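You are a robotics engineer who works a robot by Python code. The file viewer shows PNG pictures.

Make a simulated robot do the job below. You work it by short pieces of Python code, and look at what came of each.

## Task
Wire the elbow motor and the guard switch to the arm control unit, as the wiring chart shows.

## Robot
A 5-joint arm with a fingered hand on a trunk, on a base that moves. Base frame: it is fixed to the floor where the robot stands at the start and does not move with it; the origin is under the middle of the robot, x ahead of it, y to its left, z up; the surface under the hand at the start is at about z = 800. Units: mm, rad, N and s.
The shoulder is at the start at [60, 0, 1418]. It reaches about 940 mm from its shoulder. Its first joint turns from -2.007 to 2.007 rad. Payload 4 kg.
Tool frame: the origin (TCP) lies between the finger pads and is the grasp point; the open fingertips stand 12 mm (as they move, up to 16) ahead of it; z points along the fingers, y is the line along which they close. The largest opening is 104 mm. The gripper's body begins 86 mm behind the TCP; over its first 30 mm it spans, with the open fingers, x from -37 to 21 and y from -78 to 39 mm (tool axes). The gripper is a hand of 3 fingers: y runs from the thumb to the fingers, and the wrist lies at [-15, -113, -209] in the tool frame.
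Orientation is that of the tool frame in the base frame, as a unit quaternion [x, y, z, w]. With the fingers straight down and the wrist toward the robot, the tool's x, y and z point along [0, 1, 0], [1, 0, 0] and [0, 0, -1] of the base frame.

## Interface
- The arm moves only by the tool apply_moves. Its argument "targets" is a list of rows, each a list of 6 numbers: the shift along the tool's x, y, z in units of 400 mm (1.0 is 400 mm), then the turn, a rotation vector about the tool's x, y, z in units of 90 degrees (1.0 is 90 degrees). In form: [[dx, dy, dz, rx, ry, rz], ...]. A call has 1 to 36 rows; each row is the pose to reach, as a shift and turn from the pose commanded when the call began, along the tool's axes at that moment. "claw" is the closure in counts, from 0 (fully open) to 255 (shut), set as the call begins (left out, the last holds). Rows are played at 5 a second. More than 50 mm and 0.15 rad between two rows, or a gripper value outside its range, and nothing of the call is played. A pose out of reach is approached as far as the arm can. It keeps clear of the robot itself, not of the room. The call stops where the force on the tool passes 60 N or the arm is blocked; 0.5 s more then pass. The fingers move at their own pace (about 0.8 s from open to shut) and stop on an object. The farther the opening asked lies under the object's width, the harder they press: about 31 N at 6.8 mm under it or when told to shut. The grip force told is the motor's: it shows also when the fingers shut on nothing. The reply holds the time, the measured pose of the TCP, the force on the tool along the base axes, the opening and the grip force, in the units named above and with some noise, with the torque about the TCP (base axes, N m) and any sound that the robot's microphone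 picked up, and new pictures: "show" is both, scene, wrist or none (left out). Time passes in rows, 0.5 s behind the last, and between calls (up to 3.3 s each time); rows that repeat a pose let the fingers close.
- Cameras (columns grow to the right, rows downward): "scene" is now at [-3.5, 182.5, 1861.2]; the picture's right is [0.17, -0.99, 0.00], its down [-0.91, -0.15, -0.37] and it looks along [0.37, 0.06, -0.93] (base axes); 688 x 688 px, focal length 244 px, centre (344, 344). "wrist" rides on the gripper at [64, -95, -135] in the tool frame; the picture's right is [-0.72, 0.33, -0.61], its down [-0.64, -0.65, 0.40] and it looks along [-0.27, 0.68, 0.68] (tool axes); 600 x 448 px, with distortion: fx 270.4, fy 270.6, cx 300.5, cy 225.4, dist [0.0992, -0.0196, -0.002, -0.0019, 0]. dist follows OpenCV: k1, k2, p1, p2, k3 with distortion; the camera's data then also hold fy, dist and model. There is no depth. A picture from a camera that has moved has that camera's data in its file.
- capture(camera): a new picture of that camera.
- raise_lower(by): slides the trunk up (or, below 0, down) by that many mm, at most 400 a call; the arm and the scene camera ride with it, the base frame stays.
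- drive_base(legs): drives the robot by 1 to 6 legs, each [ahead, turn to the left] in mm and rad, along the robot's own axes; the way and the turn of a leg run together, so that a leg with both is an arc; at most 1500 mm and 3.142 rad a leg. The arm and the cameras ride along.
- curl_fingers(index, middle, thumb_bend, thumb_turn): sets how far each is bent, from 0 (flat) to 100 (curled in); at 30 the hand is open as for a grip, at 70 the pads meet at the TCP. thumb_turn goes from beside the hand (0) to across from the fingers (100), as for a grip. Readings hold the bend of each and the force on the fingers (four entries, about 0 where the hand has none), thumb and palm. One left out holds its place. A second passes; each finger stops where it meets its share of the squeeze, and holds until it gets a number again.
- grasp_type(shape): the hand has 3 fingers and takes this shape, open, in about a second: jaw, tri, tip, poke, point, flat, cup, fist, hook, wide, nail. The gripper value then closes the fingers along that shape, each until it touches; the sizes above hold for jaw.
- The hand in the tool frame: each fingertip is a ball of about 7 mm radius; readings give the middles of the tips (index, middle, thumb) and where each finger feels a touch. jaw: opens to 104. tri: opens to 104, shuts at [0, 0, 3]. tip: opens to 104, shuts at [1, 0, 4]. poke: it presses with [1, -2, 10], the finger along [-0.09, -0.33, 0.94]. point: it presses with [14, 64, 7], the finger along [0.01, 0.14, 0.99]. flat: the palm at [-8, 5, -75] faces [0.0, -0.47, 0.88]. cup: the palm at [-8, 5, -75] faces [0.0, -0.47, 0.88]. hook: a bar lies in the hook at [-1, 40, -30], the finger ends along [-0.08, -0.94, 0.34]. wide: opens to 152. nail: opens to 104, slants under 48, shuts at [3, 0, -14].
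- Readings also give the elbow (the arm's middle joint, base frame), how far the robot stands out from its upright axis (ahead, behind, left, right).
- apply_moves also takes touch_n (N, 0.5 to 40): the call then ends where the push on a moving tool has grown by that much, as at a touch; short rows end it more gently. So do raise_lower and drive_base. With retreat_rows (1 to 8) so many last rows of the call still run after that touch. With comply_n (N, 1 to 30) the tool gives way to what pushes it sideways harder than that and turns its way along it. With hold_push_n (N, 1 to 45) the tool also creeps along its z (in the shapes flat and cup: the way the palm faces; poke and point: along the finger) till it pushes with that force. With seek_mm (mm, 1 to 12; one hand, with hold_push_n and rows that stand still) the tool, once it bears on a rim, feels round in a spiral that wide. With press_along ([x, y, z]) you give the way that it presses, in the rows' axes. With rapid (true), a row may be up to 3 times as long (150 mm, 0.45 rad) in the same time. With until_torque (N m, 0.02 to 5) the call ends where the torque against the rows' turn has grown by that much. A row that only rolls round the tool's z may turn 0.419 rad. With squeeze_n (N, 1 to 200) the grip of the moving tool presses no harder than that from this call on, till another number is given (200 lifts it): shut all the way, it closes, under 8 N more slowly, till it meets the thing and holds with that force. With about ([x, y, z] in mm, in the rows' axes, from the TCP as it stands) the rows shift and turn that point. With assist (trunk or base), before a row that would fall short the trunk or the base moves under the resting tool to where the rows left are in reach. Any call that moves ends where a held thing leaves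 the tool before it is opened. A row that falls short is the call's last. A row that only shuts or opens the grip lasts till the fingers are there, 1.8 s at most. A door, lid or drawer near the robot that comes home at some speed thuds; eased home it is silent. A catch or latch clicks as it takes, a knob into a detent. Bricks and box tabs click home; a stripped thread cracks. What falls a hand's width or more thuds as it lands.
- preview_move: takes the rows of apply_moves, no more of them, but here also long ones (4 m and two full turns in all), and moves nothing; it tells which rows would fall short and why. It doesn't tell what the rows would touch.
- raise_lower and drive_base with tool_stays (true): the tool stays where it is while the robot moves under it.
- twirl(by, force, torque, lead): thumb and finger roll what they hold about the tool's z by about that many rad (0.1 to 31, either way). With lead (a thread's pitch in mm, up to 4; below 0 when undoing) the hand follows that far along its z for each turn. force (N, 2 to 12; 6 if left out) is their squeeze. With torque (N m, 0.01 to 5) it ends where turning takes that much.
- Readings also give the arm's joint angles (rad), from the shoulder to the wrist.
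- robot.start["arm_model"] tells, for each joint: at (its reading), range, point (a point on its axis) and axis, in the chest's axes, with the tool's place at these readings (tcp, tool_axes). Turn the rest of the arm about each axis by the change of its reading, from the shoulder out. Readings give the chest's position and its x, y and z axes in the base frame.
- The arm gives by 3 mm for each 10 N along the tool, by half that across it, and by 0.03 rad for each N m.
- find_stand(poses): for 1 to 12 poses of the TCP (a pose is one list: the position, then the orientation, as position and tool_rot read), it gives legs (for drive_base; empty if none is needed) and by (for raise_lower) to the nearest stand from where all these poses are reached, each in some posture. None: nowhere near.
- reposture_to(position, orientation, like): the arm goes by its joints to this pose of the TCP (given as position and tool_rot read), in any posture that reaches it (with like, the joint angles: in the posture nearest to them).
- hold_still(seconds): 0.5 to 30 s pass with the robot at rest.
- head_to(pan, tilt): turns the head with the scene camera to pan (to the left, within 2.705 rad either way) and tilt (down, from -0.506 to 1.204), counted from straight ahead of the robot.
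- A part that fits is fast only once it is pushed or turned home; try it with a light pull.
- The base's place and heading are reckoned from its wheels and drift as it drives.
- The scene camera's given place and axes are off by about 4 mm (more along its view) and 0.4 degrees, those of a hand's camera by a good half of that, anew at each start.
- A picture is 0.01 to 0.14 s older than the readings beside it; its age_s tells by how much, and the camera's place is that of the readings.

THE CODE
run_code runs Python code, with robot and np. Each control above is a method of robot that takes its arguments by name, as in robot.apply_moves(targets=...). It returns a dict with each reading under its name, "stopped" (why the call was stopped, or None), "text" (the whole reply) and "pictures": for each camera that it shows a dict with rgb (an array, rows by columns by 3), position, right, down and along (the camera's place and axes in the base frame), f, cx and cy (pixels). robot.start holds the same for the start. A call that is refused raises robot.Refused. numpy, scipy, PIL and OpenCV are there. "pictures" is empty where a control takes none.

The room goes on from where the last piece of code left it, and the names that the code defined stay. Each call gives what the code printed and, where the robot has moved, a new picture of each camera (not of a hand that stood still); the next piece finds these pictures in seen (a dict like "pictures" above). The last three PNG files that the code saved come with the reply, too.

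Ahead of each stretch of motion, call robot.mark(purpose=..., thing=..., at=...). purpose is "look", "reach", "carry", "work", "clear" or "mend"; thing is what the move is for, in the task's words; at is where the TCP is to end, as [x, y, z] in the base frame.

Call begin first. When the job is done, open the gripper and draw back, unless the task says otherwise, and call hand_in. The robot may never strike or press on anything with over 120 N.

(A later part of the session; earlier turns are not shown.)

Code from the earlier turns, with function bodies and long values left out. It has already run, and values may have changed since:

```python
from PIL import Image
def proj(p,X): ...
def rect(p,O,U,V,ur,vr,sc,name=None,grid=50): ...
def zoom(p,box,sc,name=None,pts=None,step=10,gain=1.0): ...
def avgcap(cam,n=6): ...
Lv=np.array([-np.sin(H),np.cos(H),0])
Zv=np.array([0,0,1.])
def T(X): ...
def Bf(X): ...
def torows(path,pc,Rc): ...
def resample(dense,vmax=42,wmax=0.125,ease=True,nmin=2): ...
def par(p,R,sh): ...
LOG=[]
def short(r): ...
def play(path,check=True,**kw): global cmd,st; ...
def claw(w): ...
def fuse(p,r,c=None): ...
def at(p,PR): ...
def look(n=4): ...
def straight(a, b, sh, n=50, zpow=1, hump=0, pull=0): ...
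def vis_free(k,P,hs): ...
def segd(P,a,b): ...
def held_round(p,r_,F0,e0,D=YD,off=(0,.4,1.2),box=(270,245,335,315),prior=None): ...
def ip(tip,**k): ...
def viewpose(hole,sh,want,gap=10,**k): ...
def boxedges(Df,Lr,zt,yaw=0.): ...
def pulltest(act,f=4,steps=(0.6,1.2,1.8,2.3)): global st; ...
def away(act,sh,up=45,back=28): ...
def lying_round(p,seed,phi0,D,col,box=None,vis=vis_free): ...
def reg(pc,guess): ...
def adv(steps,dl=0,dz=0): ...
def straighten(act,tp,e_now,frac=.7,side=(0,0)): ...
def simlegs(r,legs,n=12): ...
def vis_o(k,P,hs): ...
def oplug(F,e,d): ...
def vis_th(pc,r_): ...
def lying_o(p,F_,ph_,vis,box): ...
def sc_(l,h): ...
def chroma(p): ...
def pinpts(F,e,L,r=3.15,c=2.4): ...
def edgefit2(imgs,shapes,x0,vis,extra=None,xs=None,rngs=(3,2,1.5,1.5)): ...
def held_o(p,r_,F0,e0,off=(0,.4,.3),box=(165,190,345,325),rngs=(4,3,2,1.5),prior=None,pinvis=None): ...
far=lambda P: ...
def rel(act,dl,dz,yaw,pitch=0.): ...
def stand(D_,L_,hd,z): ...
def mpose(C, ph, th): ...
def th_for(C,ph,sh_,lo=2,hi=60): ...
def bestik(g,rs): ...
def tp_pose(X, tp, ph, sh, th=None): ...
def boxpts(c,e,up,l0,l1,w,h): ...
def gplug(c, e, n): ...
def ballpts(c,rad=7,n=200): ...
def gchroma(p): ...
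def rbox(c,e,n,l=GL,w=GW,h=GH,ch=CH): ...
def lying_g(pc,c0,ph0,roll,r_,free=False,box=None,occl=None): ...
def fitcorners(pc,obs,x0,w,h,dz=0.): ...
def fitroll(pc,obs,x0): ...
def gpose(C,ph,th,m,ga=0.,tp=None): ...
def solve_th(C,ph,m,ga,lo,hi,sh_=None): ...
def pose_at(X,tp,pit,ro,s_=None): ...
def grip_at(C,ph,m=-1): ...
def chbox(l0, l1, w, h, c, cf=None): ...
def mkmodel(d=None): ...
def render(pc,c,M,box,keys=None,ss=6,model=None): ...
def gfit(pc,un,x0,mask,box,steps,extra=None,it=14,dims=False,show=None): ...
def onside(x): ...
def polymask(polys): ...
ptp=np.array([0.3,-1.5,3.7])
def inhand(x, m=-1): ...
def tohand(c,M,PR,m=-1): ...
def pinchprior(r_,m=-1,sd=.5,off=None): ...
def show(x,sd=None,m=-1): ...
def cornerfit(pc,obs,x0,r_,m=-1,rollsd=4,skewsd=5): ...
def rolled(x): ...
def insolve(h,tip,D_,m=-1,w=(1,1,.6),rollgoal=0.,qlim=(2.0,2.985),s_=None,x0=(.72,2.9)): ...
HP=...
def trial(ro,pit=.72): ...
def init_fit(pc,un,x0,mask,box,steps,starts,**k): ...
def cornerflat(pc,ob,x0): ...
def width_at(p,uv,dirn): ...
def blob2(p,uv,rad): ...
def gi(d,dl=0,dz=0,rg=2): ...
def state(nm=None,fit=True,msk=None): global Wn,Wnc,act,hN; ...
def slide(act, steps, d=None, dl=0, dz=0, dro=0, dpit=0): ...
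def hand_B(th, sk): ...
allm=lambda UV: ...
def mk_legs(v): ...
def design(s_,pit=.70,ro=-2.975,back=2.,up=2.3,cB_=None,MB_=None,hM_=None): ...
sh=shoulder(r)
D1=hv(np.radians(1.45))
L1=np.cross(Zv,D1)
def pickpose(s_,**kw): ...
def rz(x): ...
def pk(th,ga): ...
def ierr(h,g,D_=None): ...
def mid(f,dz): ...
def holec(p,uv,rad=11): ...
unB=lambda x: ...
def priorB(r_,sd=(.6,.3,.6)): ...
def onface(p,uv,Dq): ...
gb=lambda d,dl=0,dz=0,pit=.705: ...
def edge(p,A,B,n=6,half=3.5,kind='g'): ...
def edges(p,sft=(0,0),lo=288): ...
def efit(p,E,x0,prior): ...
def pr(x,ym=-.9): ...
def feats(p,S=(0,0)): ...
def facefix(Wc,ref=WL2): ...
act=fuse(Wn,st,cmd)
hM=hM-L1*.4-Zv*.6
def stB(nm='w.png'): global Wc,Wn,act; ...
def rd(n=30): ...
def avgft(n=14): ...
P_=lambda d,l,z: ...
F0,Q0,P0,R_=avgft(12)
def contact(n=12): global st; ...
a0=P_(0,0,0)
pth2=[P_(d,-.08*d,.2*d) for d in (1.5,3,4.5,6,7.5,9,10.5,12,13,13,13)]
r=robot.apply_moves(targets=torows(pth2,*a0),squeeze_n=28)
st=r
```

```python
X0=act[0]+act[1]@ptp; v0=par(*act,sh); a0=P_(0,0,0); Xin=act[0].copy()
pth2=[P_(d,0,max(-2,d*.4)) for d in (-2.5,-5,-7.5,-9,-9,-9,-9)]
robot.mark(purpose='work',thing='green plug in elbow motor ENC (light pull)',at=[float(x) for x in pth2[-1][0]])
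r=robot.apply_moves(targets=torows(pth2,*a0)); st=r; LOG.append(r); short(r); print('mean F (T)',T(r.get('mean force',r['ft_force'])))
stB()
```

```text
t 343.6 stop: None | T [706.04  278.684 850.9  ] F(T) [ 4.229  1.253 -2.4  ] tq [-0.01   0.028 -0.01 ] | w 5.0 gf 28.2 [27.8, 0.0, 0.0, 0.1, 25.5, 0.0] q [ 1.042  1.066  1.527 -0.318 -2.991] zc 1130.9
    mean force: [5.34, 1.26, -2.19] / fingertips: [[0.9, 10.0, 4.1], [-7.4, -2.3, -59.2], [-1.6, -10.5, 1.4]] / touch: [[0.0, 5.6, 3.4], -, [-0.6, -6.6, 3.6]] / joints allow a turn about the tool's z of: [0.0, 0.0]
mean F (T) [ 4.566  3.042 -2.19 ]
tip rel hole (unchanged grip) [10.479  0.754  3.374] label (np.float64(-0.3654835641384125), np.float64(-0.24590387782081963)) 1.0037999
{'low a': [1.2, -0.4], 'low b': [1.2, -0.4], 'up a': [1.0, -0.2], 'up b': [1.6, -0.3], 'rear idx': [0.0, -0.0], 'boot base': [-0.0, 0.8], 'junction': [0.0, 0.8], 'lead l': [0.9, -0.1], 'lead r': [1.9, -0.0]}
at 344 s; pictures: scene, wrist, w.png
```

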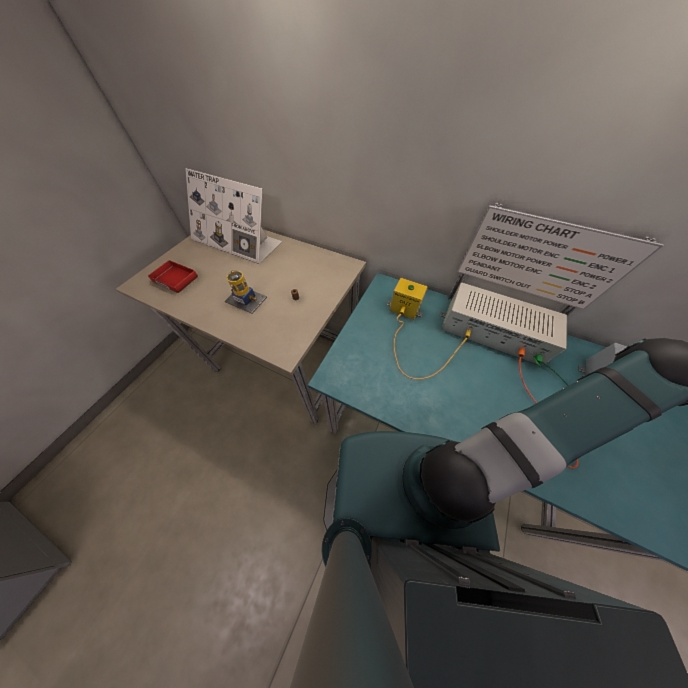

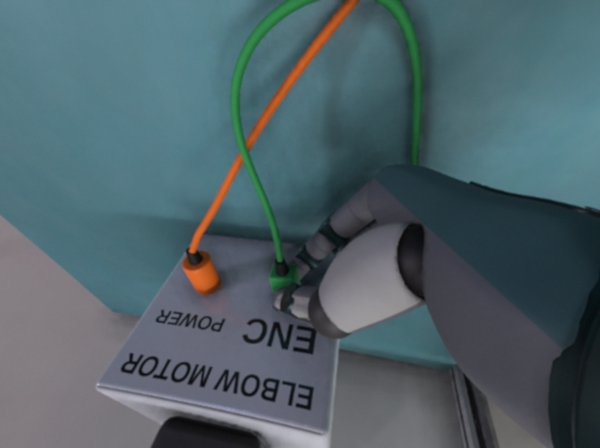

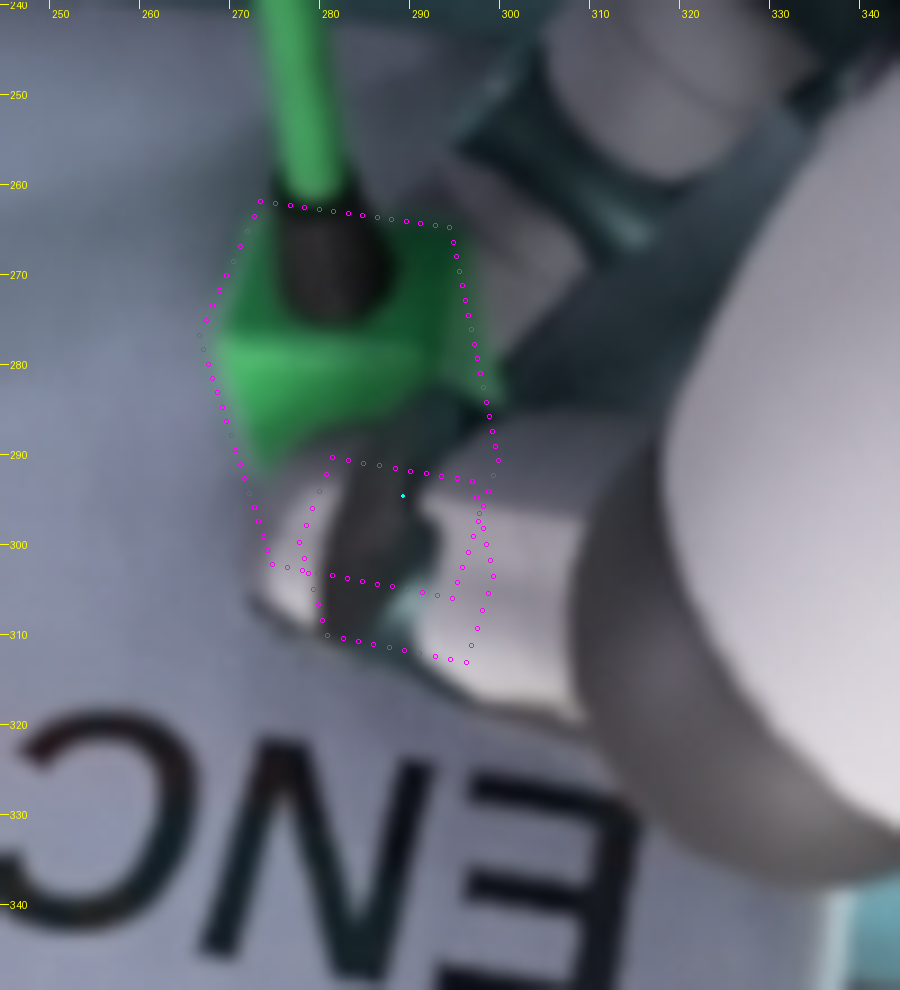

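```python
X0=act[0]+act[1]@ptp; v0=par(*act,sh); a0=P_(0,0,0)
Pq=lambda d,l,z,dp=0,dr=0:pose_at(X0+D1*d+L1*l+Zv*z,ptp,v0[3]+dp,v0[4]+dr)
pth=[Pq(2.5,.5,-.5),Pq(2.5,.5,-.5),Pq(-2,7,0),Pq(-14,21,2),Pq(-32,33,16,0,.03),Pq(-52,42,38,0,.08),Pq(-70,46,56,0,.16)]
print([round(min((g[0]+g[1]@h_)[2] for h_ in HP[:7])) for g in pth])
robot.mark(purpose='clear',thing='green plug in elbow motor ENC',at=[float(x) for x in pth[-1][0]])
r=robot.apply_moves(targets=torows(pth,*a0),claw=claw(23),squeeze_n=12); st=r; LOG.append(r); short(r)
Wn=look(6); act=fuse(Wn,st); cmd=act; Wc=at(Wn,act)
uv=proj(Wc,hM)[0]; print(uv); zoom(Wn,(int(uv[0]-95),int(uv[1]-65),int(uv[0]+55),int(uv[1]+55)),7,'w.png',gain=1.3)
```

```text
[805, 805, 806, 808, 822, 844, 863]
t 345.6 stop: None | T [633.409 323.37  905.8  ] F(T) [-0.314  0.844  0.5  ] tq [ 0.035 -0.008 -0.02 ] | w 24.7 gf 0.1 [0.0, 0.0, 0.0, 0.1, 0.0, 0.1] q [ 1.047  0.791  1.922 -0.438 -2.829] zc 1130.6
    fingertips: [[0.2, 18.4, 3.1], [-8.8, -3.8, -47.5], [-0.1, -20.1, 3.0]] / joints allow a turn about the tool's z of: [0.0, 0.0]
[270.081 278.272]
at 346 s; pictures: scene, wrist, w.png
```

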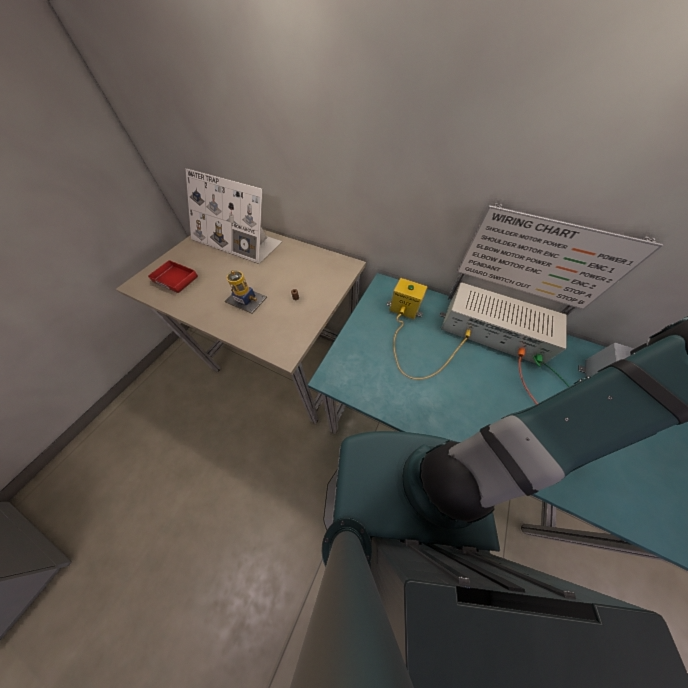

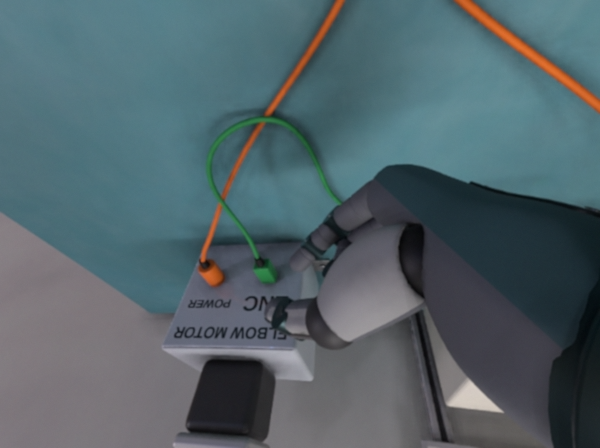

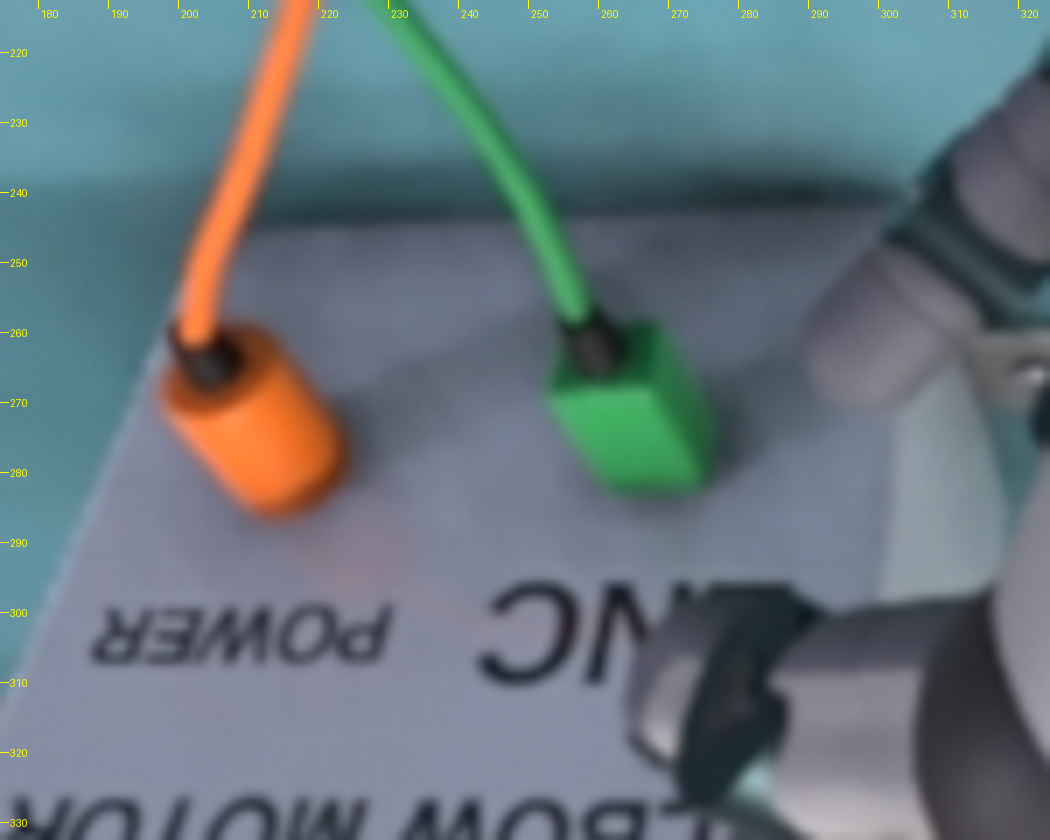

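```python
gE=pose_at(Bf([345,255,1010]),ptp,.75,-2.6)
path=resample(straight(act,gE,sh,n=60,zpow=.6),vmax=42,wmax=.125)
pv=robot.preview_move(targets=torows(path,*cmd))['text']; print(pv)
if pv.startswith('every'):
    robot.mark(purpose='clear',thing='wired motor and control unit',at=[float(x) for x in gE[0]])
    r=play(path,check=False,claw=0)
    pS,_=avgcap('scene',12)
    zoom(pS,(375,195,688,480),4,'a.png',gain=1.25,step=50)
    rect(pS,Bf([722,275,0]),-L1,Zv,(-760,130),(780,960),1.6,'b.png',grid=0)
```

```text
every row is in reach
fingertips at the last pose, as now bent (base frame): [[421.0, 117.0, 992.0], [429.0, 163.0, 1026.0], [405.0, 115.0, 1028.0]]
t 348.2 stop: None | T [ 347.631  255.819 1010.3  ] F(T) [-0.702  0.166  0.2  ] tq [-0.01   0.028  0.02 ] | w 96.1 gf 0.2 [0.1, 0.1, 0.0, 0.0, 0.0, 0.1] q [ 1.489  0.283  2.344 -0.304 -2.601] zc 1130.6
    fingertips: [[0.1, 57.4, 3.3], [-9.0, -3.5, -47.1], [0.1, -58.6, 1.5]] / joints allow a turn about the tool's z of: [0.0, 0.0]
    err to aim (T) [ 2.389 -3.127  0.935] rot [0.001 0.002 0.007]
at 350 s; pictures: scene, wrist, a.png, b.png
```

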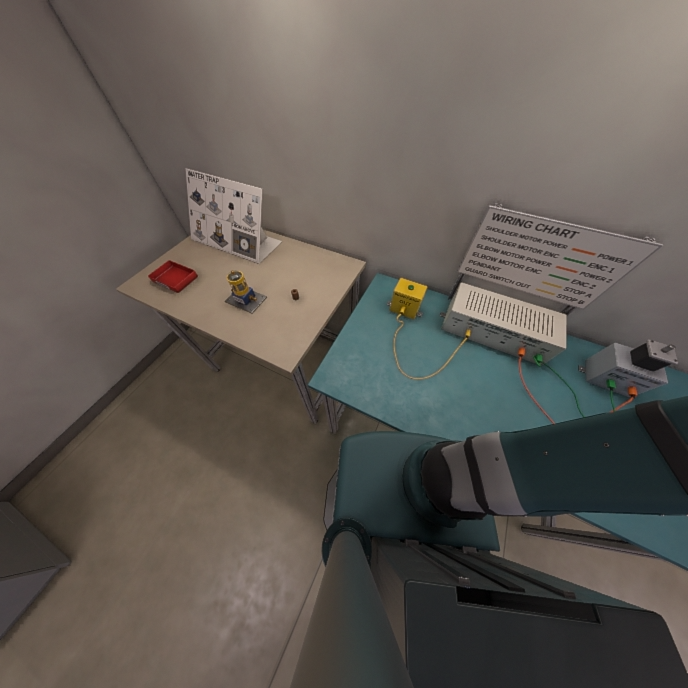

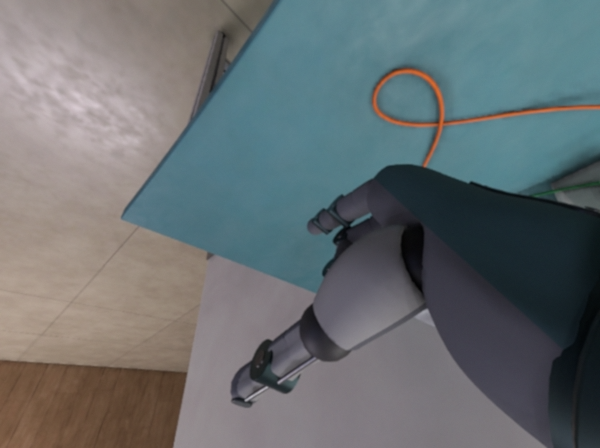

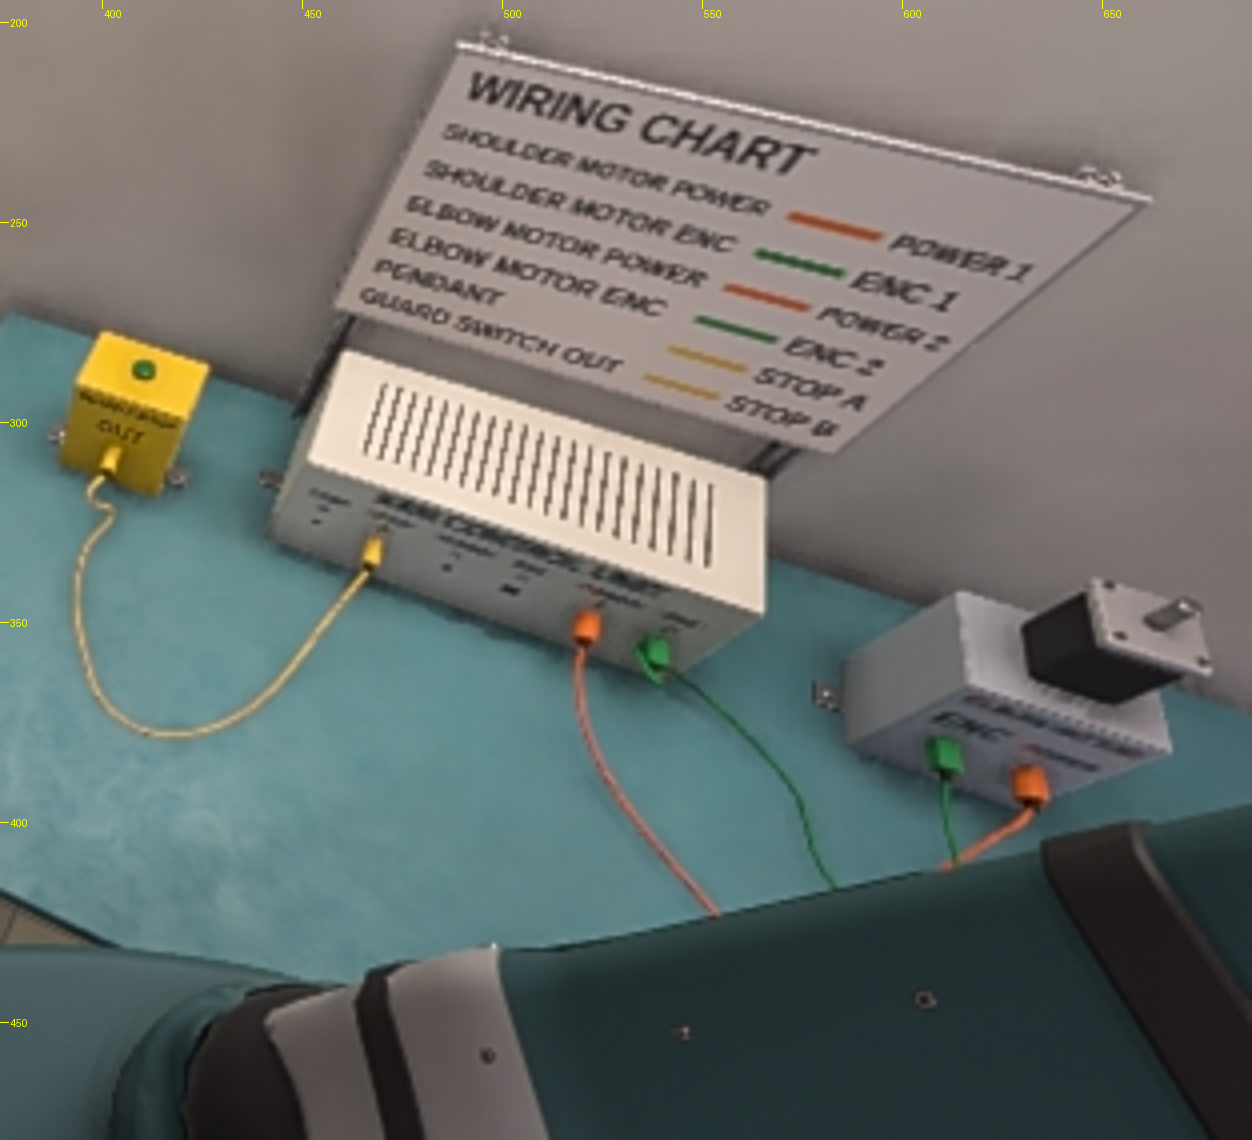

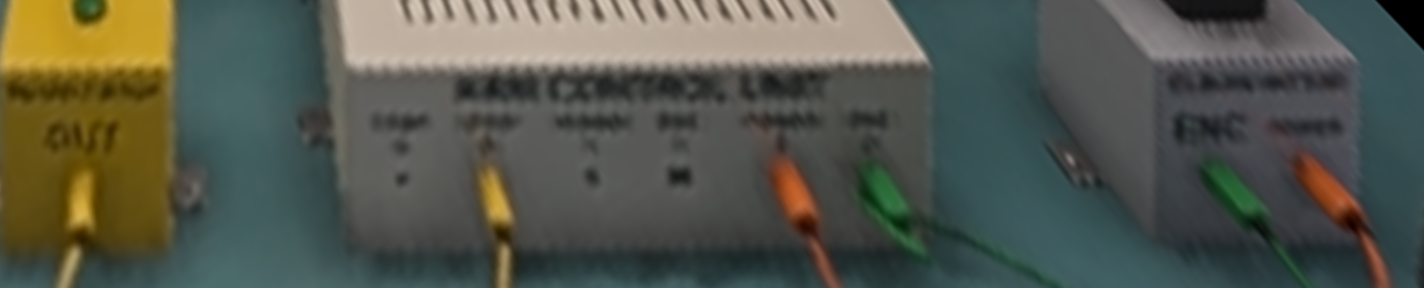

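```python
best=[]
for k,v in list(globals().items()):
    if isinstance(v,dict) and 'rgb' in v and np.asarray(v['rgb']).shape[0]==448 and k[0] in 'ZOPY':
        X=np.array([Bf([722,l,870]) for l in (487,543,730,780)]); d=X-v['position']
        if (d@np.array(v['along'])>40).all():
            uv=proj(v,X); n=int(((uv[:,0]>5)&(uv[:,0]<595)&(uv[:,1]>5)&(uv[:,1]<443)).sum())
            if n>=2 and T(v['position'])[0]<620: best.append((n,k))
best.sort(reverse=True); print(best[:12])
ks=[k for n,k in best if not k.endswith('c')][:4]
ims=[rect(globals()[k],Bf([724,0,0]),-Lv,Zv,(-830,-430),(825,920),2.8,grid=0) for k in ks]
if ims:
    I=Image.new('RGB',(ims[0].width,sum(i.height for i in ims)))
    for j,i in enumerate(ims): I.paste(i,(0,j*ims[0].height))
    I.save('a.png')
```

```text
[(3, 'O1c'), (3, 'O1'), (2, 'Z9c'), (2, 'Z9'), (2, 'Z8c'), (2, 'Z8'), (2, 'Z7c'), (2, 'Z7'), (2, 'Z6c'), (2, 'Z6'), (2, 'Z5c'), (2, 'Z5')]
at 350 s; pictures: a.png
```

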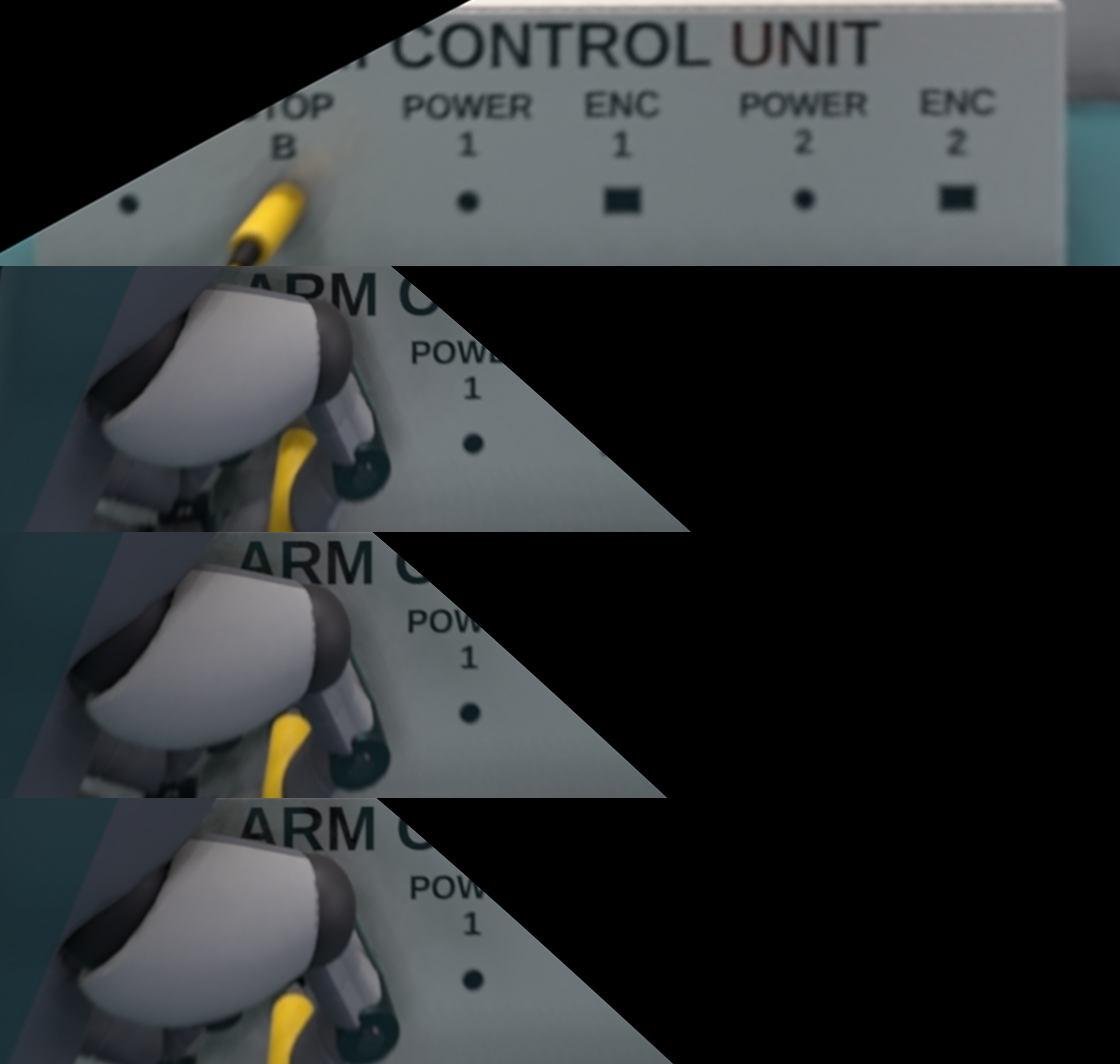

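Request:
hand_in()

```text
Handed in.
```

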